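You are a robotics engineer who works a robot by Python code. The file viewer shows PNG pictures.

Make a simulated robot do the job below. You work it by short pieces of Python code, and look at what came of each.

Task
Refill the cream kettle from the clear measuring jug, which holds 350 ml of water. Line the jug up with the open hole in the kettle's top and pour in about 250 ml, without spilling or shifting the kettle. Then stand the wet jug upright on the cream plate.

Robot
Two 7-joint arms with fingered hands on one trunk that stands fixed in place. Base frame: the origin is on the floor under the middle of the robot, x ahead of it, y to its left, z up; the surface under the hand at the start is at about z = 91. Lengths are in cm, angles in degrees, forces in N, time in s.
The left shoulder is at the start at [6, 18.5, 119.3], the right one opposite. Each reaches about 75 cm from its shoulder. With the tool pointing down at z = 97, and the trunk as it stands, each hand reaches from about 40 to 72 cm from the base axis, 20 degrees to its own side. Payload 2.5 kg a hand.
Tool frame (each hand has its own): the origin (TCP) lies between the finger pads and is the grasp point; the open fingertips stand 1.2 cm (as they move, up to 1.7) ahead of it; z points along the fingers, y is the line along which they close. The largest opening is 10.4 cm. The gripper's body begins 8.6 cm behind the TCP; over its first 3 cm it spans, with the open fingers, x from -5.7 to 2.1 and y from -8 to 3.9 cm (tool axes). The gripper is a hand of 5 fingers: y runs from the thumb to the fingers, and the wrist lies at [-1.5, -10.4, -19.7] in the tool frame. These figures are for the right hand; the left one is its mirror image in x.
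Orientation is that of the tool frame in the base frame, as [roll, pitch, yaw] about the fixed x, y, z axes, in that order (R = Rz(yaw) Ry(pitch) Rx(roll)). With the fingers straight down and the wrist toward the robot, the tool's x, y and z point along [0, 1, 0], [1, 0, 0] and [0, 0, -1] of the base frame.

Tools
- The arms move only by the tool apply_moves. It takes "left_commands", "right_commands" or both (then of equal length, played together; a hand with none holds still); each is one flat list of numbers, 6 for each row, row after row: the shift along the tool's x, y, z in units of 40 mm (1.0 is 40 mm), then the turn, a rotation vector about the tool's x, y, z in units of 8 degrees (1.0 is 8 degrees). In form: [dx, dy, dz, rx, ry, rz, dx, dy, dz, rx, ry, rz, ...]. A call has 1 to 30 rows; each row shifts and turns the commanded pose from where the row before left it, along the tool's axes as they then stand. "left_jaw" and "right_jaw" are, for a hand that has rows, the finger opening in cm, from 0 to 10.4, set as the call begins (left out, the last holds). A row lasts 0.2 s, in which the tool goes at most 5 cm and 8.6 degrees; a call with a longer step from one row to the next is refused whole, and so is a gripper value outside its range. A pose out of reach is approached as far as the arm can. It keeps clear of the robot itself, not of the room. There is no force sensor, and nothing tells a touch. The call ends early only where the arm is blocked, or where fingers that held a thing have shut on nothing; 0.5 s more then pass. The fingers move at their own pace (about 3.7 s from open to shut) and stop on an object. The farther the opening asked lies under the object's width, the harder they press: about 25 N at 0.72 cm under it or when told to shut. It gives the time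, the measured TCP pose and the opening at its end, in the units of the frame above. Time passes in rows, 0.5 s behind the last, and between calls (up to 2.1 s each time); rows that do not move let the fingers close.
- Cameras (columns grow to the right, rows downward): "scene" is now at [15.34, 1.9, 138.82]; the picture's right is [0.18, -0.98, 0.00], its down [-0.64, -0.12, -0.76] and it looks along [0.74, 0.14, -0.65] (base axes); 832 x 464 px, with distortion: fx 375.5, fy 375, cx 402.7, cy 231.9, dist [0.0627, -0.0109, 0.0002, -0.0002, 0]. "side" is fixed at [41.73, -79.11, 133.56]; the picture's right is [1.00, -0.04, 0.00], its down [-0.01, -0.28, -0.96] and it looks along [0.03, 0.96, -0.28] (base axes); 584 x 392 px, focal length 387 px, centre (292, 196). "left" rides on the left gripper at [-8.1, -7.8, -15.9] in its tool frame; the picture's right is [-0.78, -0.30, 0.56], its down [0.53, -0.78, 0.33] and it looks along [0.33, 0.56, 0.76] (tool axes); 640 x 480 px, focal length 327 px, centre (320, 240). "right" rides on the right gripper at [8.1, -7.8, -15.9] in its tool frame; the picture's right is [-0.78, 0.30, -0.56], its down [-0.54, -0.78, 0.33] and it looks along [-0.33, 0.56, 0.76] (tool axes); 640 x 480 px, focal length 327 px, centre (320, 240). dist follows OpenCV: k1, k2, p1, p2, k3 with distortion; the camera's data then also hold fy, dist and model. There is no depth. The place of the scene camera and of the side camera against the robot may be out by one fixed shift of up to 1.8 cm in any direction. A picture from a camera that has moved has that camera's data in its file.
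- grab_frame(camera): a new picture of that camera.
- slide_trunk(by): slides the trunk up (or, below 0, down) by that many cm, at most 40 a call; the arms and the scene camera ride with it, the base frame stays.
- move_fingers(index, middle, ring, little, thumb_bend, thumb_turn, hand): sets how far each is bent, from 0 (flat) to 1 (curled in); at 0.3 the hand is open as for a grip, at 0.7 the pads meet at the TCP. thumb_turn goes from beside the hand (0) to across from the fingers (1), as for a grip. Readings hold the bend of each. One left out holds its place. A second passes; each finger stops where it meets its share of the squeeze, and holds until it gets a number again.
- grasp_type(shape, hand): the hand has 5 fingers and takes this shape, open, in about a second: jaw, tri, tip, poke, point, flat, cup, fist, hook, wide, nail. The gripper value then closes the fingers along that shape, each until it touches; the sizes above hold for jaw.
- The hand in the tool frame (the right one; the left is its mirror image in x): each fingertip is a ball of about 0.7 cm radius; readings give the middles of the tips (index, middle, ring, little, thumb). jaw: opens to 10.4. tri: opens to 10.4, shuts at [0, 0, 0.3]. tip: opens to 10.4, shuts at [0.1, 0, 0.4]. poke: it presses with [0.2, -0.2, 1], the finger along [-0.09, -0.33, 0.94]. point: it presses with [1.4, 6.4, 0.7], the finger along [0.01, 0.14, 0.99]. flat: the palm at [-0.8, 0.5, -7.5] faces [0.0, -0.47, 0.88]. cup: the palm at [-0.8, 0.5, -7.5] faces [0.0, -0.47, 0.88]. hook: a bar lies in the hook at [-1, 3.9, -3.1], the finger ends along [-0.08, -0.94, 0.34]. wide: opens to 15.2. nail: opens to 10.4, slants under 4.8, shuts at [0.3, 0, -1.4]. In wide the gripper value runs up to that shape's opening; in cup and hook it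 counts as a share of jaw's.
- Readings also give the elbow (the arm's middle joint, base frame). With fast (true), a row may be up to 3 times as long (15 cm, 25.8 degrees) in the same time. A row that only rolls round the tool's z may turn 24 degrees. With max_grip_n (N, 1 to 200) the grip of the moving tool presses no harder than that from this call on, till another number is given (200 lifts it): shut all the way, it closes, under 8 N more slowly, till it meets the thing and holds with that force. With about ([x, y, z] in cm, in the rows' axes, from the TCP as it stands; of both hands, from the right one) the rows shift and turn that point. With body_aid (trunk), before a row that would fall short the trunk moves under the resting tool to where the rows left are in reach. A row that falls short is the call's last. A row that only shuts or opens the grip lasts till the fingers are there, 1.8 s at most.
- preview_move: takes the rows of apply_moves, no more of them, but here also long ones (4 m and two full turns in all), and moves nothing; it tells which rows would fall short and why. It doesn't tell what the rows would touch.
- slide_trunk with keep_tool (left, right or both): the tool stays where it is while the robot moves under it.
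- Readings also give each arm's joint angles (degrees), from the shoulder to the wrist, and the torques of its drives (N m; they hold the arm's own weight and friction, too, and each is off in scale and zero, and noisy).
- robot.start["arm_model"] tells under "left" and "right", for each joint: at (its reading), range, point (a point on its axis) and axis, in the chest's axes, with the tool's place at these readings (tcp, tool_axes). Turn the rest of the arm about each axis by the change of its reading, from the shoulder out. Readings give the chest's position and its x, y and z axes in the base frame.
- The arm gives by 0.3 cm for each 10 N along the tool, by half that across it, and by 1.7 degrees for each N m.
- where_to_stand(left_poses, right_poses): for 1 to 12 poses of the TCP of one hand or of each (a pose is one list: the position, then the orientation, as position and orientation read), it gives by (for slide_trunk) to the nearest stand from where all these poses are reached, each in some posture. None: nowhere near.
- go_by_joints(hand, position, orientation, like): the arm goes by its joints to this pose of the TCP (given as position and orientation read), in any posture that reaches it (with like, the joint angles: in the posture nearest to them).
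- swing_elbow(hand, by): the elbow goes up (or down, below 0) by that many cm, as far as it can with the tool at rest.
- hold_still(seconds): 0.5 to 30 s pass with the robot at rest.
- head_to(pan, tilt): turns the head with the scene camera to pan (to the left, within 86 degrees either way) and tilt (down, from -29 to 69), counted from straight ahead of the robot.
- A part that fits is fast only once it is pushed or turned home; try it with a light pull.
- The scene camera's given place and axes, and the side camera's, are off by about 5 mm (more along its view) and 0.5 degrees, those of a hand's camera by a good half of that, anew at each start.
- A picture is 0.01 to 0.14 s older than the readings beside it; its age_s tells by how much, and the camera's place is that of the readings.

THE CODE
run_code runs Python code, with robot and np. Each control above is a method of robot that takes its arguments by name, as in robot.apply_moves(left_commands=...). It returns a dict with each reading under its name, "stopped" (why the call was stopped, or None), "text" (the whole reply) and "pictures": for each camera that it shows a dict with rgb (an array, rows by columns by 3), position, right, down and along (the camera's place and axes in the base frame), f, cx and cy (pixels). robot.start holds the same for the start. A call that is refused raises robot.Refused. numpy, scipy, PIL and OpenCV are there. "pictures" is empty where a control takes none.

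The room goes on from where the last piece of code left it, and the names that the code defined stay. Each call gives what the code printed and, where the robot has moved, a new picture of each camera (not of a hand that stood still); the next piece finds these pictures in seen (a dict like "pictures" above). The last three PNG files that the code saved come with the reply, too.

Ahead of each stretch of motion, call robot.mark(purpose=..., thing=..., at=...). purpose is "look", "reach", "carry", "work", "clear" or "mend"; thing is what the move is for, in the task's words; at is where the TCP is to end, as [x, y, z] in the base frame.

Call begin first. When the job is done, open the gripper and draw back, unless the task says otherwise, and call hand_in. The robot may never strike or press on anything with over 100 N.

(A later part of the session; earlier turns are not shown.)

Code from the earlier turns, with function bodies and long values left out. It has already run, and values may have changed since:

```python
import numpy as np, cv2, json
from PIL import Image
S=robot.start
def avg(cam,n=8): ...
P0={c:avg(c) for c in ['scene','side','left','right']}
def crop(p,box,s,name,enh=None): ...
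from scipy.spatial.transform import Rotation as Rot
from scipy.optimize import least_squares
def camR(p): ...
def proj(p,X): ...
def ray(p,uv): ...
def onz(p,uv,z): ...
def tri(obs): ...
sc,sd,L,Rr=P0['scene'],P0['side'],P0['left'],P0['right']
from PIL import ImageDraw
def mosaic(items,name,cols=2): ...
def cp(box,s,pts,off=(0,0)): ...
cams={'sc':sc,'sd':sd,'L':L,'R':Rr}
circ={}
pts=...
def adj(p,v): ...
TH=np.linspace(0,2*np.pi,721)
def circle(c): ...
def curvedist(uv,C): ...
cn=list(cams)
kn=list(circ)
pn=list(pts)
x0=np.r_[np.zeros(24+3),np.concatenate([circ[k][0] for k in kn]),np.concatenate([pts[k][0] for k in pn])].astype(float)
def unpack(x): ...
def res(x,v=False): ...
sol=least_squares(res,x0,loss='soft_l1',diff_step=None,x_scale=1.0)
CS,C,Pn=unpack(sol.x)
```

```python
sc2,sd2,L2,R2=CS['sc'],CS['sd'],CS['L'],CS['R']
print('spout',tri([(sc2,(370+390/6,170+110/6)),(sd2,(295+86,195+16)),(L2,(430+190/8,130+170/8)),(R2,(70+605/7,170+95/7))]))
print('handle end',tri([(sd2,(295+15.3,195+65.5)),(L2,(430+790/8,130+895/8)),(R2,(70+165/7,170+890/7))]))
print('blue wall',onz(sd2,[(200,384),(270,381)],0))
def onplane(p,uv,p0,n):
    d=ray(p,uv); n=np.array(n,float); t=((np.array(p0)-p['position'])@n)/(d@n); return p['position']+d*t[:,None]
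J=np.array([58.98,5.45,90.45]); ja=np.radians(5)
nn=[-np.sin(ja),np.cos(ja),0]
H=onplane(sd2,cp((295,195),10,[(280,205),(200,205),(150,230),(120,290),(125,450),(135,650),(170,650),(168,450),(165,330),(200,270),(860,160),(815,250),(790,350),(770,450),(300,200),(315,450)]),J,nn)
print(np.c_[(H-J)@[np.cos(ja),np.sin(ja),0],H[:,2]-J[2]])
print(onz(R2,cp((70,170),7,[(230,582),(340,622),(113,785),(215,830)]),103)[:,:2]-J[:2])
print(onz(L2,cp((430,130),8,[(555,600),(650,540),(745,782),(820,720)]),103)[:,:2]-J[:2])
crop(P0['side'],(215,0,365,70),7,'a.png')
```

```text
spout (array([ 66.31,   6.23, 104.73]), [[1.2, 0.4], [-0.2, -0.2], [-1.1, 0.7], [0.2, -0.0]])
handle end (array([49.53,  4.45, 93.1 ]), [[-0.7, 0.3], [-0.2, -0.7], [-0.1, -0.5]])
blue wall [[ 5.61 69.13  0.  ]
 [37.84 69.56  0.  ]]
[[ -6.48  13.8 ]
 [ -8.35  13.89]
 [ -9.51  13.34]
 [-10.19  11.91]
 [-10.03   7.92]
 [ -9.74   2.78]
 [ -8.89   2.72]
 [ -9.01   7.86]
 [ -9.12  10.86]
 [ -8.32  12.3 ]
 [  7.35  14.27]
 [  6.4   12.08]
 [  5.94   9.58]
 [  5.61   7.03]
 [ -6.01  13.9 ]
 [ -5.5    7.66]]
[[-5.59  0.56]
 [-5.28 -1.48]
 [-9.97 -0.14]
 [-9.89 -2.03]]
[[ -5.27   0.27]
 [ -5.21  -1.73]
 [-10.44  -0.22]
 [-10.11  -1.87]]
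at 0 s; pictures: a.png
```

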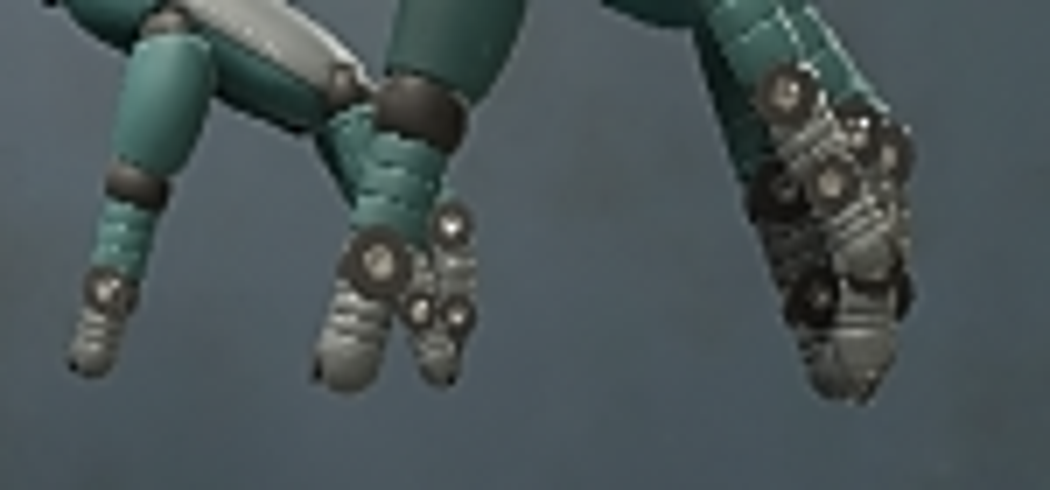

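```python
def Rof(o): return Rot.from_euler('xyz',o,degrees=True).as_matrix()
def tool(r,h='right'): return np.array(r[h+'_position'],float),Rof(r[h+'_orientation'])
pR,RR=tool(S,'right'); pL,RL=tool(S,'left')
def intool(cam,uv,p,R,x): return (onplane(cam,uv,p+R[:,0]*x,R[:,0])-p)@R
b=(215,0)
print('R thumb tip,ip,mcp, inner edge',intool(sd2,cp(b,7,[(348,362),(380,260),(420,110),(382,360),(412,265),(445,175),(468,125),(490,65),(525,5)]),pR,RR,0))
print('L thumb tip,ip,mcp,cmc, inner',intool(sd2,cp(b,7,[(92,357),(110,292),(137,184),(168,15),(195,140),(215,60)]),pL,RL,0))
print('L palm',intool(sd2,cp(b,7,[(215,90),(300,133),(315,130),(355,200)]),pL,RL,0))
print('L index mcp pip dip tip',intool(sd2,cp(b,7,[(342,80),(452,222),(457,315),(437,362)]),pL,RL,-1.3))
print('R little',intool(sd2,cp(b,7,[(787,93),(832,183),(865,250)]),pR,RR,-5))
print(proj(sd2,pR+np.array(S['right_fingertips'])@RR.T)*7-[215*7,0])
print(proj(sd2,pL+np.array(S['left_fingertips'])@RL.T)*7-[215*7,0])
crop(P0['right'],(250,170,640,480),2.6,'a.png')
```

```text
R thumb tip,ip,mcp, inner edge [[-0.   -6.2   0.53]
 [-0.   -5.39 -1.74]
 [-0.   -4.4  -5.01]
 [-0.   -5.38  0.49]
 [-0.   -4.63 -1.64]
 [-0.   -3.83 -3.61]
 [-0.   -3.28 -4.69]
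 [-0.   -2.75 -5.98]
 [-0.   -1.93 -7.26]]
L thumb tip,ip,mcp,cmc, inner [[  0.    -6.08   0.53]
 [  0.    -5.36  -1.56]
 [ -0.    -4.28  -5.  ]
 [ -0.    -3.02 -10.23]
 [ -0.    -2.26  -6.38]
 [ -0.    -1.5   -8.86]]
L palm [[ 0.   -1.53 -7.93]
 [ 0.    1.3  -6.61]
 [-0.    1.81 -6.7 ]
 [-0.    3.11 -4.51]]
L index mcp pip dip tip [[-1.3   2.79 -8.05]
 [-1.3   6.4  -3.67]
 [-1.3   6.54 -0.73]
 [-1.3   5.84  0.78]]
R little [[-5.    3.58 -4.66]
 [-5.    4.63 -2.85]
 [-5.    5.4  -1.48]]
[[843.91 354.25]
 [858.83 352.5 ]
 [866.53 327.18]
 [870.76 236.35]
 [359.19 348.62]]
[[436.07 347.1 ]
 [438.06 355.82]
 [439.53 348.27]
 [430.69 295.03]
 [ 94.32 346.18]]
at 0 s; pictures: a.png
```

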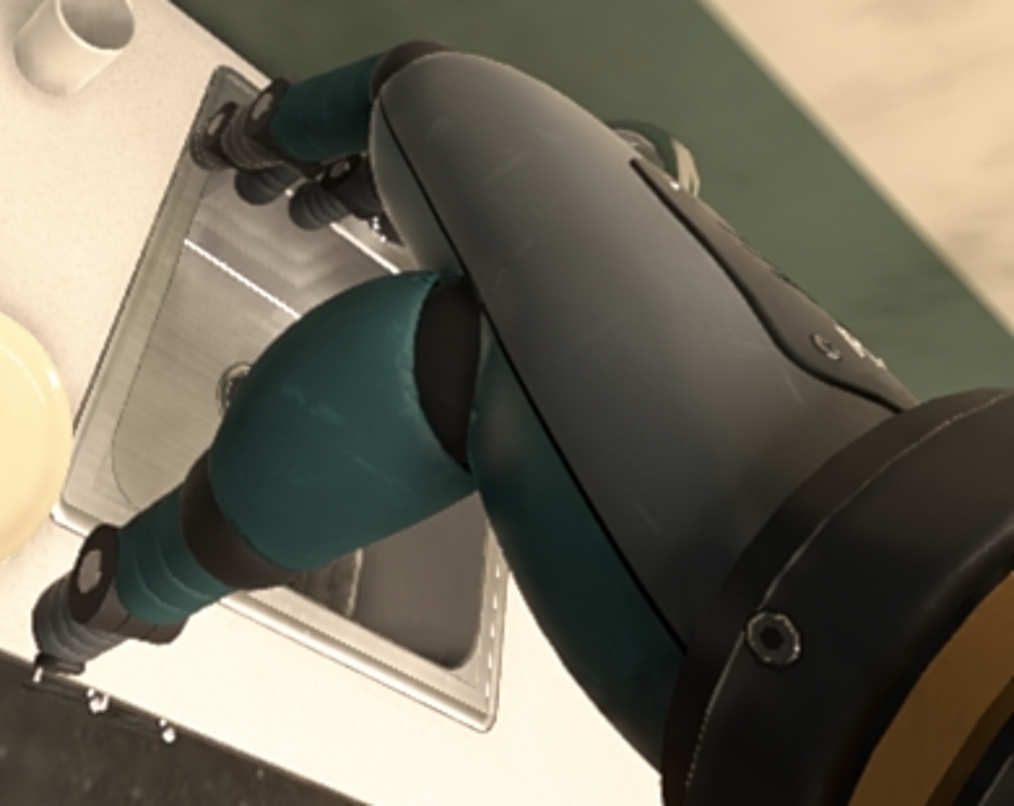

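```python
AM=S['arm_model']['right']
def fk(q,chest=np.array([0.37,0.05,119.3]),m=AM):
    T=np.eye(4); ptsj=[]
    for i in range(7):
        a=np.array(m['axis'][i]);p=np.array(m['point'][i])
        ptsj.append(T[:3,:3]@p+T[:3,3]+chest)
        Rm=Rot.from_rotvec(a/np.linalg.norm(a)*np.radians(q[i]-m['at'][i])).as_matrix()
        M=np.eye(4);M[:3,:3]=Rm;M[:3,3]=p-Rm@p;T=T@M
    return T[:3,:3]@m['tcp']+T[:3,3]+chest, T[:3,:3]@np.array(m['tool_axes']).T, np.array(ptsj)
lo,hi=np.array(AM['range']).T
def ik(p,R,q0,cz=119.3,w=0.003):
    ch=np.array([0.8,0.1,cz-0.2])
    def f(q):
        a,b,_=fk(q,ch); return np.r_[a-p,30*Rot.from_matrix(b@R.T).as_rotvec(),w*(q-q0)]
    s=least_squares(f,np.clip(q0,lo+.1,hi-.1),bounds=(lo,hi)); return s.x,np.linalg.norm(s.fun[:6]),fk(s.x,ch)[2]
def Rz(a): return Rot.from_euler('z',a,degrees=True).as_matrix()
def Ry(a): return Rot.from_euler('y',a,degrees=True).as_matrix()
def Rx(a): return Rot.from_euler('x',a,degrees=True).as_matrix()
def eul(R): return Rot.from_matrix(R).as_euler('xyz',degrees=True)
# jug frame: origin bottom centre, X spout, Z up
def grasp_in_jug(delta,pitch,h,cy=0.3,cz=-1.2):
    R0=np.array([[0,0,1],[1,0,0],[0,1,0]],float).T
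    Rg=Rz(delta)@Rx(-pitch)@R0
    return np.array([0,0,h])-Rg@[0,cy,cz],Rg
JY=6.0
for delta,pitch in((0,10),(8,10),(12,12)):
    pg,Rg=grasp_in_jug(delta,pitch,8.5)
    q,e,pj=ik(J+Rz(JY)@pg,Rz(JY)@Rg,np.array(S['right_joint angles']))
    print(delta,pitch,'grasp',q,round(e,2),'elbow',pj[3],'wrist',pj[5])
    for az in (-10,0,15):
      qq=q
      for tilt in (0,55,80):
        Rj=Rz(az)@Ry(tilt); lip=np.array([51,37.5,114.5 if tilt else 128]); o=lip-Rj@[7.35,0,14.3]
        qq,e,pj=ik(o+Rj@pg,Rj@Rg,qq,cz=125)
        print('   ',az,tilt,qq,round(e,2),'elbow',pj[3],'wrist',pj[5])
# volumes
g=0.1
xs,ys,zs=np.meshgrid(np.arange(-6,7.6,g)+g/2,np.arange(-6,6,g)+g/2,np.arange(0.3,14.4,g)+g/2,indexing='ij')
rr=np.hypot(xs,ys);th=np.arctan2(ys,xs)
rin=4.72+(5.8-4.72)*(zs-0.3)/14.1
for nm,sp in(('plain',0),('spout',1.4)):
    m=rr<rin+sp*np.clip((zs-7)/7.4,0,1)**2*np.exp(-(th/0.38)**2)
    X,Z=xs[m],zs[m]
    print(nm,'level350',np.sort(Z)[int(350/g**3)],'full',m.sum()*g**3)
    print([(t,round(((Z*np.cos(np.radians(t))-X*np.sin(np.radians(t)))<14.4*np.cos(np.radians(t))-(5.8+sp)*np.sin(np.radians(t))).sum()*g**3)) for t in range(50,82,2)])
```

```text
0 10 grasp [  45.58   13.69  -40.32   58.83  -69.96   35.22 -172.  ] 0.01 elbow [ 26.52 -23.61 101.66] wrist [ 50.23 -14.07 100.69]
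    -10 0 [ 101.88  -23.   -104.04   73.47   12.9   -47.38 -172.  ] 3.4 elbow [ 30.11  -6.15 129.37] wrist [ 30.73  18.75 123.59]
    -10 55 [ 102.75  -23.   -101.34   67.36   65.66  -31.75 -172.  ] 2.96 elbow [ 30.01  -6.13 129.82] wrist [ 32.97  18.96 125.91]
    -10 80 [ 105.38  -22.66  -97.67   63.45   89.96  -30.31 -172.  ] 6.21 elbow [ 29.79  -6.26 131.03] wrist [ 34.22  18.86 129.24]
    0 0 [ 102.5   -23.   -105.62   68.77   11.86  -34.86 -172.  ] 0.39 elbow [ 30.08  -6.17 129.57] wrist [ 32.95  18.6  123.87]
    0 55 [ 114.03  -23.   -116.44   70.51   78.09  -12.23 -172.  ] 3.57 elbow [ 28.84  -6.29 133.9 ] wrist [ 34.37  17.02 124.98]
    0 80 [ 107.67  -17.7  -102.17   72.81   89.99  -22.67 -172.  ] 9.4 elbow [ 30.49  -8.42 132.11] wrist [ 33.86  16.58 127.93]
    15 0 [  61.03  -23.    -53.47   66.04 -139.52   33.78  -95.49] 0.01 elbow [ 28.25  -6.45 114.17] wrist [ 38.33  14.94 123.93]
    15 55 [ 84.31 -23.   -72.56  45.24 -83.21  49.88 -73.32] 0.02 elbow [ 30.5   -6.18 123.09] wrist [ 42.54  16.05 126.97]
    15 80 [ 98.26 -23.   -89.82  34.5  -41.24  58.62 -70.29] 4.11 elbow [ 30.26  -6.1  128.35] wrist [ 45.47  14.33 130.65]
8 10 grasp [  44.62    4.02  -18.4    52.97  -89.75   55.15 -172.  ] 1.39 elbow [ 26.8  -19.73 101.28] wrist [ 51.91 -14.9  101.8 ]
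    -10 0 [  93.78  -23.    -94.19   66.67 -164.     37.99  -11.91] 1.52 elbow [ 30.48  -6.1  126.32] wrist [ 32.74  19.33 124.84]
    -10 55 [  89.34  -23.    -89.94   60.4  -114.97   31.19  -13.65] 1.06 elbow [ 30.52  -6.09 124.61] wrist [ 35.43  19.   124.61]
    -10 80 [ 96.07 -23.   -89.84  48.94 -66.83  33.09 -33.26] 1.74 elbow [ 30.38  -6.1  127.43] wrist [ 40.12  17.52 128.57]
    0 0 [  69.77  -23.    -67.78   64.9  -158.38   31.49  -60.15] 0.02 elbow [ 29.37  -6.22 117.24] wrist [ 35.61  17.65 123.93]
    0 55 [  79.75  -23.    -74.91   54.36 -102.33   38.53  -49.07] 0.01 elbow [ 30.27  -6.15 121.1 ] wrist [ 38.83  17.66 124.78]
    0 80 [ 95.53 -23.   -89.69  41.72 -47.96  41.35 -57.32] 1.84 elbow [ 30.4   -6.1  127.21] wrist [ 43.02  16.1  128.58]
    15 0 [  64.84  -23.    -51.98   57.95 -114.25   32.75 -118.76] 0.01 elbow [ 28.94  -6.48 115.68] wrist [ 41.25  14.36 123.93]
    15 55 [ 82.99 -23.   -74.67  40.06 -67.44  47.34 -89.  ] 0.03 elbow [ 30.44  -6.16 122.46] wrist [ 44.35  15.18 124.78]
    15 80 [ 94.85 -23.   -89.81  32.41 -34.11  56.86 -78.61] 3.61 elbow [ 30.43  -6.1  126.92] wrist [ 46.48  13.75 128.39]
12 12 grasp [  47.15    4.65  -19.86   51.31  -89.82   58.48 -172.  ] 2.12 elbow [ 27.55 -19.98 102.2 ] wrist [ 52.64 -15.09 102.93]
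    -10 0 [  88.52  -23.    -89.18   64.29 -163.42   34.    -22.91] 0.66 elbow [ 30.52  -6.09 124.29] wrist [ 33.71  19.28 124.55]
    -10 55 [  87.97  -23.    -89.84   57.6  -107.01   26.98  -24.87] 0.69 elbow [ 30.51  -6.09 124.03] wrist [ 36.64  18.73 123.91]
    -10 80 [ 94.02 -23.   -89.78  47.21 -59.88  31.15 -43.54] 1.49 elbow [ 30.46  -6.1  126.58] wrist [ 40.94  17.21 127.43]
    0 0 [  70.73  -23.    -65.65   62.34 -145.84   29.96  -74.18] 0.02 elbow [ 29.53  -6.25 117.69] wrist [ 36.99  17.22 124.58]
    0 55 [ 79.3  -23.   -74.92  51.03 -91.98  36.68 -61.49] 0.02 elbow [ 30.24  -6.15 120.92] wrist [ 40.15  17.22 124.01]
    0 80 [ 93.64 -23.   -89.69  39.97 -41.8   41.17 -66.13] 1.85 elbow [ 30.47  -6.1  126.42] wrist [ 43.8   15.7  127.41]
    15 0 [  69.34  -23.    -53.56   52.37 -100.84   34.15 -129.38] 0.0 elbow [ 29.56  -6.45 117.44] wrist [ 42.7   14.29 124.57]
    15 55 [  87.88  -23.    -88.22   36.02  -41.53   45.54 -102.77] 0.48 elbow [ 30.51  -6.09 124.05] wrist [ 45.36  14.73 123.98]
    15 80 [ 93.22 -23.   -89.93  31.   -29.84  57.78 -84.4 ] 3.93 elbow [ 30.48  -6.1  126.24] wrist [ 47.05  13.35 127.25]
plain level350 4.950000000000001 full 1229.8440000000003
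[(50, 589), (52, 548), (54, 504), (56, 459), (58, 414), (60, 370), (62, 328), (64, 287), (66, 248), (68, 211), (70, 176), (72, 144), (74, 114), (76, 86), (78, 61), (80, 38)]
spout level350 4.950000000000001 full 1243.6720000000003
[(50, 452), (52, 404), (54, 356), (56, 310), (58, 266), (60, 225), (62, 187), (64, 151), (66, 118), (68, 89), (70, 63), (72, 41), (74, 23), (76, 10), (78, 2), (80, 0)]
at 0 s; pictures: none, as the robot has not moved
```

```python
LIP=np.array([7.35,0,14.3])
def pourpose(lip,az,tilt,pg,Rg):
    Rj=Rz(az)@Ry(tilt); o=np.array(lip)-Rj@LIP; return o+Rj@pg,Rj@Rg
def pl(p,R): return [float(v) for v in np.r_[p,eul(R)]]
def ik3(p,R,q0,q3,cz):
    ch=np.array([0.8,0.1,cz-0.2])
    def f(q):
        a,b,_=fk(q,ch); return np.r_[a-p,30*Rot.from_matrix(b@R.T).as_rotvec(),0.1*(q[2]-q3)]
    s=least_squares(f,q0); return s.x,np.linalg.norm(s.fun[:6]),fk(s.x,ch)[2]
pg,Rg=grasp_in_jug(14,10,8.5,0.4,-0.6)
pG,RG=J+Rz(JY)@pg,Rz(JY)@Rg
print(pG,eul(RG))
for cz in (119.3,114,108):
    for q3 in (0,-20,-40,-60,-80,-100):
        q,e,pj=ik3(pG,RG,np.array([50,5,q3,45,-90,58,-172.]),q3,cz)
        print(cz,q,round(e,2),pj[3],pj[5])
print(robot.where_to_stand(right_poses=[pl(pG,RG)]))
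for az in (-15,0,15,30):
    for d in (0,2,4):
        lip=np.array([53.6,35.7,114.5])-3.2*Rz(az)[:,0]+d*np.array([0,1,0])
        r=robot.where_to_stand(right_poses=[pl(*pourpose(lip,az,t,pg,Rg)) for t in (55,68,76)])
        print(az,d,{k:v for k,v in r.items() if k not in('pictures','text')})
```

```text
[58.4   5.87 98.85] [180. -80. 110.]
119.3 [  58.09   -2.54   -0.     23.05  -96.7    69.36 -192.35] 0.0 [ 30.44 -17.27 106.61] [ 55.32 -16.2  100.8 ]
119.3 [  58.77    1.34  -20.     23.06  -76.64   65.2  -192.61] 0.0 [ 30.55 -18.42 106.77] [ 55.32 -16.2  100.8 ]
119.3 [  60.73    4.73  -40.     23.06  -55.96   61.4  -194.47] 0.0 [ 30.8  -19.42 107.3 ] [ 55.32 -16.2  100.8 ]
119.3 [  63.72    7.22  -60.     23.06  -34.64   58.49 -197.8 ] 0.0 [ 31.13 -20.15 108.11] [ 55.32 -16.2  100.8 ]
119.3 [  67.37    8.53  -80.     23.06  -12.83   56.85 -202.2 ] 0.0 [ 31.53 -20.54 109.1 ] [ 55.32 -16.2  100.8 ]
119.3 [  71.24    8.53 -100.     23.04    9.2    56.73 -207.04] 0.0 [ 31.92 -20.54 110.16] [ 55.32 -16.2  100.8 ]
114 [  55.2    -2.74    0.     40.59 -102.07   71.67 -177.  ] 0.0 [ 29.77 -17.18 100.11] [ 55.32 -16.2  100.79]
114 [  56.43    4.27  -20.     40.6   -82.36   64.16 -176.68] 0.0 [ 30.   -19.8  100.51] [ 55.32 -16.2  100.79]
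114 [  59.94   10.3   -40.     40.6   -61.67   57.15 -179.28] 0.0 [ 30.44 -22.04 101.77] [ 55.32 -16.2  100.79]
114 [  65.21   14.62  -60.     40.6   -39.72   51.65 -184.81] 0.0 [ 31.01 -23.62 103.64] [ 55.32 -16.2  100.8 ]
114 [  71.57   16.85  -80.     40.6   -16.49   48.4  -192.74] 0.0 [ 31.64 -24.42 105.85] [ 55.32 -16.2  100.8 ]
114 [  78.29   16.84 -100.     40.59    7.51   47.87 -201.84] 0.0 [ 32.26 -24.42 108.18] [ 55.32 -16.2  100.8 ]
108 [  57.85   -2.89    0.     49.02 -105.42   74.12 -165.69] 0.0 [ 30.38 -17.11  95.21] [ 55.32 -16.2  100.79]
108 [  59.36    5.72  -20.     49.02  -86.03   64.93 -164.7 ] 0.0 [ 30.62 -20.48  95.76] [ 55.32 -16.2  100.79]
108 [  63.64   13.04  -40.     49.03  -65.72   56.26 -167.2 ] 0.0 [ 30.99 -23.32  97.43] [ 55.32 -16.2  100.79]
108 [  70.02   18.2   -60.     49.03  -43.93   49.33 -173.32] 0.0 [ 31.43 -25.27  99.86] [ 55.32 -16.2  100.79]
108 [  77.65   20.81  -80.     49.03  -20.32   45.02 -182.66] 0.0 [ 31.87 -26.24 102.66] [ 55.32 -16.2  100.79]
108 [  85.7    20.81 -100.     49.02    4.66   43.93 -193.89] 0.0 [ 32.29 -26.24 105.58] [ 55.32 -16.2  100.8 ]
{'stopped': None, 'text': 'by: -20.0', 'by': -20.0, 'pictures': {}}
-15 0 {'stopped': None, 'by': None}
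-15 2 {'stopped': None, 'by': None}
-15 4 {'stopped': None, 'by': None}
0 0 {'stopped': None, 'by': 10.0}
0 2 {'stopped': None, 'by': None}
0 4 {'stopped': None, 'by': None}
15 0 {'stopped': None, 'by': None}
15 2 {'stopped': None, 'by': None}
15 4 {'stopped': None, 'by': None}
30 0 {'stopped': None, 'by': None}
30 2 {'stopped': None, 'by': None}
30 4 {'stopped': None, 'by': None}
at 0 s; pictures: scene, side
```

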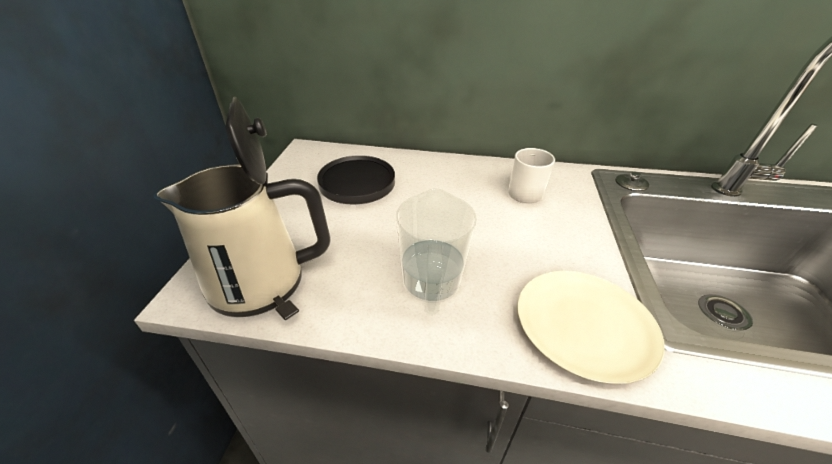

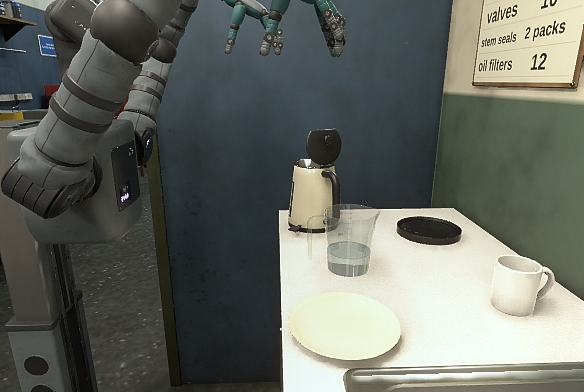

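```python
def rows_from(poses,p0,R0):
    out=[]
    for p,R in poses:
        out+=list(R0.T@(p-p0)/4)+list(np.degrees(Rot.from_matrix(R0.T@R).as_rotvec())/8); p0,R0=p,R
    return [float(v) for v in out]
import time
t0=time.time()
r=robot.preview_move(right_commands=rows_from([(pG,RG)],pR,RR)); print(r['text'])
for az,t in ((0,55),(0,72),(10,72)):
    lip=np.array([53.6,35.7,114.5])-3.2*Rz(az)[:,0]
    r=robot.preview_move(right_commands=rows_from([pourpose(lip,az,t,pg,Rg)],pR,RR)); print(az,t,r['text'])
def grasp_left(delta,pitch,h,cy=0.3,cz=-1.2):
    R0=np.array([[0,0,-1],[1,0,0],[0,-1,0]],float).T
    Rg=Rz(-delta)@Rx(pitch)@R0
    return np.array([0,0,h])-Rg@[0,cy,cz],Rg
for delta,pitch in((-20,10),(-10,15)):
    pgl,Rgl=grasp_left(delta,pitch,8.5)
    print(delta,pitch,np.linalg.det(Rgl),robot.where_to_stand(left_poses=[pl(J+Rz(JY)@pgl,Rz(JY)@Rgl)])['by'],'wrist',J+Rz(JY)@(pgl+Rgl@[1.5,-10.4,-19.7]))
    for az in (-30,-15,0,15,30):
        lip=np.array([53.6,36.7,114.5])-3.2*Rz(az)[:,0]
        print(az,robot.where_to_stand(left_poses=[pl(*pourpose(lip,az,t,pgl,Rgl)) for t in (55,68,76)])['by'])
print(time.time()-t0)
```

```text
right hand would fall short: row 1 (row 1: joint 7 at its end (1 is at the shoulder); short by 3.7 cm and 7.0 degrees; another posture of the arm reaches the last pose; with body_aid the robot looks for a place from which the rows are in reach)
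right fingertips at the last pose, as now bent (base frame): [[63.4, 8.2, 99.4], [63.6, 8.0, 97.7], [63.8, 7.4, 96.1], [64.4, 5.3, 95.0], [52.5, 4.0, 98.8]]
0 55 every row is in reach
right fingertips at the last pose, as now bent (base frame): [[44.4, 37.9, 113.4], [43.1, 37.7, 112.3], [41.9, 37.1, 111.2], [41.1, 35.0, 110.3], [37.4, 34.9, 122.3]]
0 72 every row is in reach
right fingertips at the last pose, as now bent (base frame): [[44.3, 37.9, 115.1], [42.7, 37.7, 114.4], [41.3, 37.1, 113.8], [40.3, 35.0, 113.1], [40.3, 34.9, 125.7]]
10 72 every row is in reach
right fingertips at the last pose, as now bent (base frame): [[44.0, 36.3, 115.1], [42.5, 35.9, 114.4], [41.2, 35.0, 113.8], [40.6, 32.7, 113.1], [40.6, 32.6, 125.7]]
-20 10 0.9999999999999999 0.0 wrist [ 41.26  17.37 100.69]
-30 None
-15 None
0 10.0
15 10.0
30 0.0
-10 15 0.9999999999999999 0.0 wrist [ 43.66  20.05 102.29]
-30 None
-15 None
0 None
15 10.0
30 10.0
3.18156361579895
at 0 s; pictures: scene, side
```

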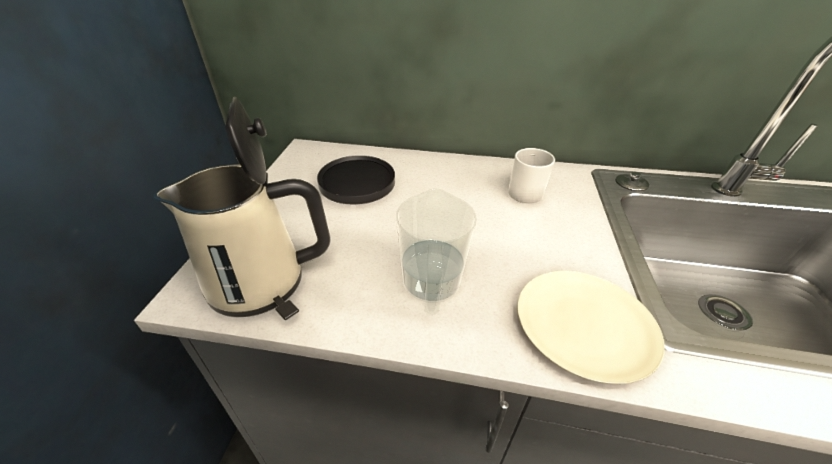

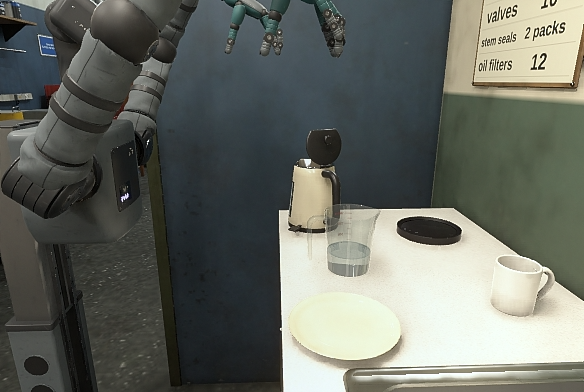

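```python
for delta,pitch in((14,10),(14,18),(5,10)):
  pg,Rg=grasp_in_jug(delta,pitch,8.5,0.4,-0.6)
  print('delta',delta,'pitch',pitch)
  for az in (-10,0,10,20):
    s=''
    for d in (0,1,2,3,4):
        lip=np.array([53.6,35.7+d,114.5])-3.0*Rz(az)[:,0]
        r=robot.preview_move(right_commands=rows_from([pourpose(lip,az,t,pg,Rg) for t in (50,60,68,75)],pR,RR))
        l=r['text'].split('\n')[0]
        s+=' ok' if l.startswith('every') else ' | '+l[28:150]
        if not l.startswith('every'): break
    print('  ',az,s)
```

```text
delta 14 pitch 10
   -10  ok |  row 2, 3, 4 (row 2: the arm would meet the robot's body; short by 1.2 cm and 7.0 degrees; no clear posture reaches the la
   0  ok |  row 4 (row 4: the arm would meet the robot's body; short by 0.8 cm and 4.0 degrees; the last pose is in reach with the tr
   10  |  row 4 (row 4: the arm would meet the robot's body; short by 0.8 cm and 4.0 degrees; no clear posture reaches the last pos
   20  |  row 3, 4 (row 3: joint 2 at its end (1 is at the shoulder); short by 1.5 cm and 8.0 degrees; no clear posture reaches the
delta 14 pitch 18
   -10  |  row 3, 4 (row 3: the arm would meet the robot's body; short by 1.5 cm and 8.0 degrees; no clear posture reaches the last 
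   0  |  row 3, 4 (row 3: the arm would meet the robot's body; short by 0.7 cm and 3.0 degrees; no clear posture reaches the last 
   10  |  row 2, 3, 4 (row 2: the arm would meet the robot's body; short by 0.3 cm and 2.0 degrees; no clear posture reaches the la
   20  |  row 1, 2, 3, 4 (row 1: the arm would meet the robot's body; short by 1.1 cm and 2.0 degrees; no clear posture reaches the
delta 5 pitch 10
   -10  |  row 1, 2, 3, 4 (row 1: the arm would meet the robot's body; short by 0.8 cm and 2.0 degrees; no clear posture reaches the
   0  |  row 4 (row 4: the arm would meet the robot's body; short by 0.8 cm and 4.0 degrees; the last pose is in reach with the tr
   10  |  row 4 (row 4: the arm would meet the robot's body; short by 1.0 cm and 6.0 degrees; no clear posture reaches the last pos
   20  |  row 3, 4 (row 3: the arm would meet the robot's body; short by 1.0 cm and 6.0 degrees; no clear posture reaches the last
at 0 s; pictures: scene, side
```

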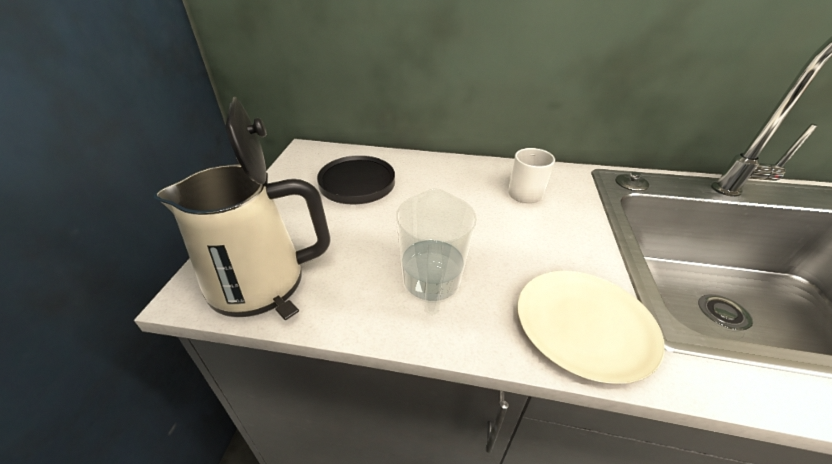

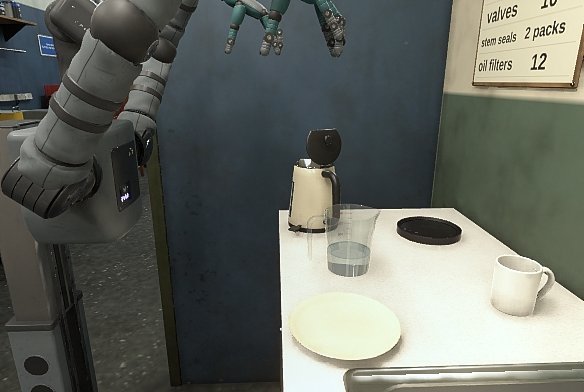

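```python
for dz in (6,10):
 for delta,pitch in((14,10),(14,5),(18,8)):
  pg,Rg=grasp_in_jug(delta,pitch,8.5,0.4,-0.6)
  print('dz',dz,'delta',delta,'pitch',pitch)
  for az in (-10,0,10,20):
    s=''
    for d in (0,1,2,3,4):
        lip=np.array([53.6,35.7+d,114.5-dz])-3.0*Rz(az)[:,0]
        r=robot.preview_move(right_commands=rows_from([pourpose(lip,az,t,pg,Rg) for t in (50,60,68,75)],pR,RR))
        l=r['text'].split('\n')[0]
        s+=' ok' if l.startswith('every') else ' | '+l[28:130]
        if not l.startswith('every'): break
    print('  ',az,s)
```

```text
dz 6 delta 14 pitch 10
   -10  ok |  row 3, 4 (row 3: the arm would meet the robot's body; short by 1.2 cm and 7.0 degrees; no clear postu
   0  ok ok |  row 3, 4 (row 3: the arm would meet the robot's body; short by 0.7 cm and 4.0 degrees; no clear postu
   10  |  row 4 (row 4: the arm would meet the robot's body; short by 0.3 cm and 2.0 degrees; no clear posture 
   20  |  row 3, 4 (row 3: the arm would meet the robot's body; short by 1.2 cm and 6.0 degrees; no clear postu
dz 6 delta 14 pitch 5
   -10  ok |  row 4 (row 4: the arm would meet the robot's body; short by 1.4 cm and 8.0 degrees; no clear posture 
   0  ok ok |  row 4 (row 4: the arm would meet the robot's body; short by 0.5 cm and 3.0 degrees; no clear posture 
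   10  ok ok |  row 4 (row 4: the arm would meet the robot's body; short by 0.8 cm and 4.0 degrees; no clear posture 
   20  |  row 4 (row 4: the arm would meet the robot's body; short by 1.0 cm and 5.0 degrees; no clear posture 
dz 6 delta 18 pitch 8
   -10  ok |  row 4 (row 4: the arm would meet the robot's body; short by 0.6 cm and 3.0 degrees; another posture o
   0  ok ok |  row 4 (row 4: the arm would meet the robot's body; short by 1.2 cm and 7.0 degrees; no clear posture 
   10  ok |  row 4 (row 4: the arm would meet the robot's body; short by 0.8 cm and 4.0 degrees; no clear posture 
   20  |  row 3, 4 (row 3: the arm would meet the robot's body; short by 1.2 cm and 7.0 degrees; no clear postu
dz 10 delta 14 pitch 10
   -10  ok |  row 1, 2, 3, 4 (row 1: the arm would meet the robot's body; short by 0.5 cm and 1.0 degrees; no clear
   0  ok |  row 4 (row 4: the arm would meet the robot's body; short by 0.5 cm and 3.0 degrees; the last pose is 
   10  |  row 4 (row 4: the arm would meet the robot's body; short by 0.5 cm and 3.0 degrees; no clear posture 
   20  |  row 3, 4 (row 3: the arm would meet the robot's body; short by 1.5 cm and 8.0 degrees; no clear postu
dz 10 delta 14 pitch 5
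   -10  ok |  row 1, 2, 3, 4 (row 1: the arm would meet the robot's body; short by 0.6 cm and 1.0 degrees; no clear
   0  ok ok |  row 4 (row 4: the arm would meet the robot's body; short by 0.9 cm and 5.0 degrees; no clear posture 
   10  ok ok |  row 4 (row 4: the arm would meet the robot's body; short by 1.1 cm and 6.0 degrees; no clear posture 
   20  |  row 4 (row 4: the arm would meet the robot's body; short by 1.3 cm and 7.0 degrees; no clear posture 
dz 10 delta 18 pitch 8
   -10  ok |  row 3, 4 (row 3: the arm would meet the robot's body; short by 1.4 cm and 8.0 degrees; the last pose 
   0  ok ok |  row 3, 4 (row 3: the arm would meet the robot's body; short by 1.0 cm and 5.0 degrees; no clear postu
   10  ok |  row 4 (row 4: the arm would meet the robot's body; short by 1.2 cm and 7.0 degrees; no clear posture 
   20  |  row 2, 3, 4 (row 2: the arm would meet the robot's body; short by 0.5 cm and 3.0 degrees; no clear po
at 0 s; pictures: scene, side
```

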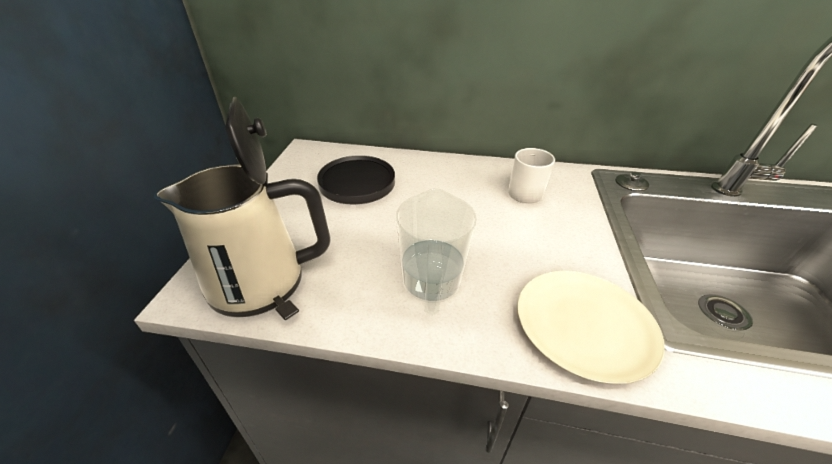

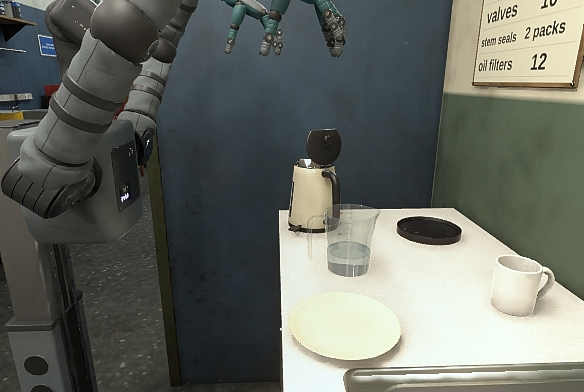

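```python
AL=S['arm_model']['left']
def ikL(p,R,q0,cz=119.3,w=0.003,bounds=True):
    ch=np.array([0.8,0.1,cz-0.2])
    def f(q):
        a,b,_=fk(q,ch,AL); return np.r_[a-p,30*Rot.from_matrix(b@R.T).as_rotvec(),w*(q-q0)]
    s=least_squares(f,np.clip(q0,lo+.1,hi-.1),bounds=(lo,hi)); return s.x,np.linalg.norm(s.fun[:6]),fk(s.x,ch,AL)[2]
rng=np.random.default_rng(0)
def sols(p,R,cz=119.3,n=30):
    out=[]
    for i in range(n):
        q,e,pj=ikL(p,R,rng.uniform(lo,hi),cz,w=1e-4)
        if e<0.05: out.append(np.r_[q,pj[3]])
    return np.array(sorted(out,key=lambda v:(v[5]>0,v[-1])))
np.set_printoptions(precision=1)
for delta,pitch in((-15,12),):
    pgl,Rgl=grasp_left(delta,pitch,8.5,0.3,-1.0)
    G=(J+Rz(JY)@pgl,Rz(JY)@Rgl)
    print(sols(*G))
    print(robot.preview_move(left_commands=rows_from([G],pL,RL))['text'])
    for az in (5,15,25):
        lip=np.array([53.6,36.7,114.5])-3.0*Rz(az)[:,0]
        print(az);print(sols(*pourpose(lip,az,72,pgl,Rgl),n=16))
        seq=[G,(G[0]+[-15,0,22],G[1])]+[pourpose(lip+[0,0,dz],az,t,pgl,Rgl) for t,dz in ((30,8),(55,0),(68,0),(76,0))]
        print(robot.preview_move(left_commands=rows_from(seq,pL,RL))['text'])
np.set_printoptions(precision=2)
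```

```text
[[  20.5   -5.9    7.3   89.9   47.8  -48.2   30.    17.8   16.    94.7]
 [  21.9  -13.1   15.2   89.9   44.8  -53.8   23.2   18.2   13.    95.4]
 [  22.5  -14.9   17.3   89.9   43.9  -55.2   21.5   18.3   12.2   95.6]
 [  26.   -23.    27.8   89.9   39.4  -61.4   13.3   19.1    8.9   97.3]
 [  26.   -23.    27.8   89.9   39.4  -61.4   13.3   19.1    8.9   97.3]
 [  50.9   42.6  -71.5   89.8  -25.   -13.3  172.    23.3   35.4  106.4]
 [  64.3   44.1  -91.2   89.8  -44.5  -19.4 -157.4   25.2   35.9  110.2]
 [  21.3   12.4  -12.4   89.9 -128.2   33.3 -130.8   17.9   23.9   95.2]
 [  22.3  -14.3   16.7   89.9 -135.8   54.8 -158.    18.3   12.4   95.6]
 [  23.6   19.7  -21.1   89.9 -129.2   27.  -120.8   18.5   27.    96.4]
 [  24.5   21.7  -23.7   89.9 -130.    25.2 -117.5   18.7   27.8   96.8]
 [  26.1  -23.    27.9   89.9 -140.6   61.4 -166.7   19.2    8.9   97.3]
 [  35.5   35.4  -46.9   89.9 -153.5   13.6  -75.    20.9   33.   101.4]
 [  38.5   37.5  -52.    89.9 -164.    12.4  -61.    21.4   33.7  102.4]
 [  38.5   37.5  -52.    89.9 -164.    12.4  -61.    21.4   33.7  102.4]
 [  38.5   37.5  -52.    89.9 -164.    12.4  -61.    21.4   33.7  102.4]
 [  95.7   31.6 -140.8   89.9  129.7   42.    61.3   30.1   31.6  120. ]
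 [  95.8   31.4 -141.2   89.9  129.8   42.2   61.6   30.1   31.5  120.1]]
left hand would fall short: row 1 (row 1: joint 1, 7 at its end (1 is at the shoulder); short by 10.7 cm and 17.0 degrees; another posture of the arm reaches the last pose; with body_aid the robot looks for a place from which the rows are in reach)
left fingertips at the last pose, as now bent (base frame): [[64.5, 6.1, 99.2], [64.5, 6.4, 97.6], [64.3, 7.1, 96.0], [63.2, 9.0, 94.9], [53.5, 2.1, 98.7]]
5
[[ 103.7   67.1  -69.8   54.3  115.8 -115.    82.3   18.1   42.7  122.7]
 [ 103.7   67.1  -69.8   54.3  115.8 -115.    82.3   18.1   42.7  122.7]
 [ 103.7   67.1  -69.8   54.3  115.8 -115.    82.3   18.1   42.7  122.7]
 [ 107.2   67.6  -75.9   54.3  118.3 -113.7   81.6   17.8   42.7  123.2]
 [ 133.4   66.  -121.1   54.4  136.7 -105.    74.5   16.2   42.5  127. ]
 [ -29.1  126.1   13.3   54.4  164.   -97.2   60.7   16.    40.   132.5]
 [ 129.5   18.   114.    54.4 -115.7 -115.    21.1   26.3   28.6  134.5]
 [ -32.9  147.   -28.1   54.4 -155.7  -98.8   38.2   19.9   34.   136.8]
 [ 129.5   18.1  114.    54.3   64.2  115.  -158.9   26.3   28.6  134.5]]
left hand would fall short: row 1, 2 (row 1: joint 1, 7 at its end (1 is at the shoulder); short by 10.7 cm and 17.0 degrees; another posture of the arm reaches the last pose; with body_aid the robot looks for a place from which the rows are in reach)
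left fingertips at the last pose, as now bent (base frame): [[44.8, 36.0, 114.8], [43.1, 36.1, 114.4], [41.5, 36.7, 114.1], [40.1, 38.6, 114.7], [41.8, 32.9, 125.7]]
15
[[  78.5   67.5  -32.1   70.2  105.1 -115.   102.3   17.9   43.   118.6]
 [ 113.7   74.6  -85.3   70.2  122.5 -102.2   96.4   14.7   44.   123. ]
 [ 120.6   74.6  -94.7   70.2  124.9 -100.6   95.3   14.3   44.   123.6]
 [ -26.1  111.4   35.8   70.3  141.3  -91.4   86.7   12.7   43.2  128.3]
 [ 127.     7.8  103.4   70.2 -105.1 -115.    21.2   27.8   24.1  134.8]
 [ 132.3    9.4  110.8   70.2 -112.3 -109.5   23.2   26.3   24.8  136.4]
 [ -20.2  145.7  -23.5   70.3 -164.   -84.    51.    15.7   34.4  139. ]
 [ 155.4   27.3  147.    70.3 -151.9  -87.2   43.3   17.7   31.9  139.8]
 [  78.6   67.5  -32.2   70.2  -74.9  115.   -77.7   17.9   43.   118.6]
 [  79.7   68.1  -34.5   70.2  -73.8  114.2  -78.    17.6   43.2  118.8]
 [  98.1   73.4  -63.8   70.2  -63.4  106.3  -81.2   15.6   43.9  121.4]
 [ 144.4   71.9 -128.4   70.2  -45.2   94.7  -89.7   13.2   43.7  126.5]]
left hand would fall short: row 1, 2 (row 1: joint 1, 7 at its end (1 is at the shoulder); short by 10.7 cm and 17.0 degrees; another posture of the arm reaches the last pose; with body_aid the robot looks for a place from which the rows are in reach)
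left fingertips at the last pose, as now bent (base frame): [[45.0, 34.5, 114.8], [43.4, 34.3, 114.4], [41.7, 34.6, 114.1], [40.0, 36.3, 114.7], [42.6, 30.9, 125.7]]
25
[[  64.9   63.6  -12.1   82.5   97.5 -115.   118.8   18.5   42.5  115.7]
 [ -31.2  103.5   52.2   82.5  128.7  -87.5  107.    11.5   44.4  125.3]
 [  -7.5  117.3   10.8   82.5  148.7  -76.5   94.4   10.    42.3  131.5]
 [ 124.3   -0.7   97.    82.5  -97.5 -115.    25.2   28.9   20.2  134.2]
 [  -6.1  127.3   -2.4   82.5  163.   -72.2   84.4   10.1   40.   135.1]
 [  73.2   71.7  -30.3   82.4  -73.3  106.1  -63.3   16.    43.8  118.1]
 [  95.5   77.5  -61.6   82.4  -64.5   98.   -66.5   13.9   44.5  120.8]
 [ 111.2   78.6  -81.1   82.4  -60.7   94.8  -68.2   13.1   44.6  122.1]
 [ 114.5   78.6  -85.    82.4  -60.    94.2  -68.5   13.    44.6  122.3]
 [ 145.4   76.9 -123.4   82.4  -52.4   88.3  -72.4   11.7   44.4  124.9]
 [ -20.9  106.2   37.8   82.4  -46.8   84.6  -75.6   11.    44.1  126.7]
 [  -8.5  115.4   13.9   82.4  -33.8   77.6  -83.9   10.1   42.7  130.8]
 [ 124.3   -0.7   97.    82.4   82.5  115.  -154.8   28.9   20.2  134.2]
 [ 137.3    2.8  113.    82.4   68.1  101.3 -151.    25.2   21.7  138.4]]
left hand would fall short: row 1, 2 (row 1: joint 1, 7 at its end (1 is at the shoulder); short by 10.7 cm and 17.0 degrees; another posture of the arm reaches the last pose; with body_aid the robot looks for a place from which the rows are in reach)
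left fingertips at the last pose, as now bent (base frame): [[45.5, 33.0, 114.8], [44.0, 32.6, 114.4], [42.2, 32.6, 114.1], [40.2, 33.9, 114.7], [43.8, 29.1, 125.7]]
at 0 s; pictures: scene, side
```

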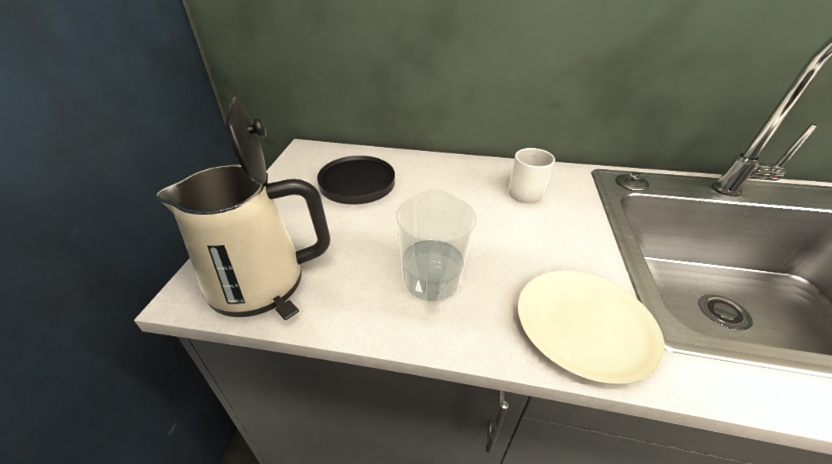

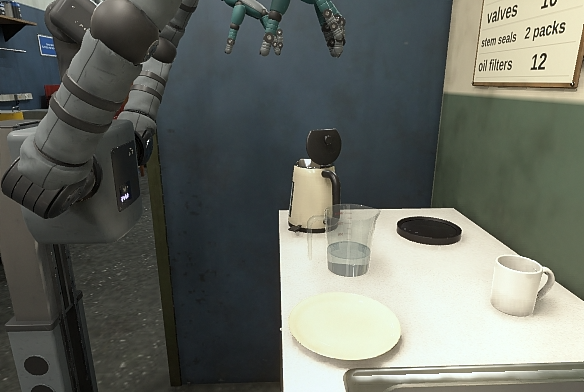

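```python
K=np.array([53.58,35.74,90.45]); 
kd=np.array([3.92,-6.92,0]);kd/=np.linalg.norm(kd)
print(np.degrees(np.arctan2(kd[1],kd[0])), np.degrees(np.arctan2(*(Pn['knob']-K)[[1,0]])))
ka=-62.5; kd=Rz(ka)[:,0]; kt=Rz(ka)[:,1]
def overlay(p,curves,box,s,name,enh=None):
    im=crop(p,box,s,name,enh); d=ImageDraw.Draw(im)
    for k,c in enumerate(curves):
        uv=(proj(p,c)-box[:2])*s
        col=['red','lime','cyan','magenta','yellow','blue'][k%6]
        for u in uv: d.ellipse([u[0]-1,u[1]-1,u[0]+1,u[1]+1],fill=col)
    im.save(name)
def lidpts(d0=5.2,lean=0,r=5.35,zc=116.0,top=120.7):
    a=np.linspace(0,2*np.pi,80); t=r*np.cos(a); z=np.minimum(zc+r*np.sin(a),top)
    return np.array([K[0],K[1],0])+np.outer(d0+lean*(z-110.5),kd)+np.outer(t,kt)+np.outer(z,[0,0,1])
Hk=onplane(sc2,cp((140,80),4,[(510,415),(610,395),(700,425),(725,480),(762,630),(735,695),(640,737)]),K,kt)
print(np.c_[(Hk-K)@kd,Hk])
cur=[lidpts(),circle(C['ketrim'])[::8],Hk]
overlay(sc2,cur,(145,85,345,285),5,'a.png');overlay(L2,cur,(285,215,445,360),6,'b.png');overlay(sd2,cur,(275,120,355,240),8,'c.png')
```

```text
-60.46957476773286 -63.93224563323023
[[  6.27  56.47  30.18 109.27]
 [  9.85  58.13  27.   109.46]
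 [ 12.84  59.51  24.35 107.55]
 [ 13.4   59.77  23.85 104.83]
 [ 13.83  59.97  23.47  96.73]
 [ 12.19  59.21  24.93  93.28]
 [  7.82  57.19  28.8   91.95]]
at 0 s; pictures: a.png, b.png, c.png
```

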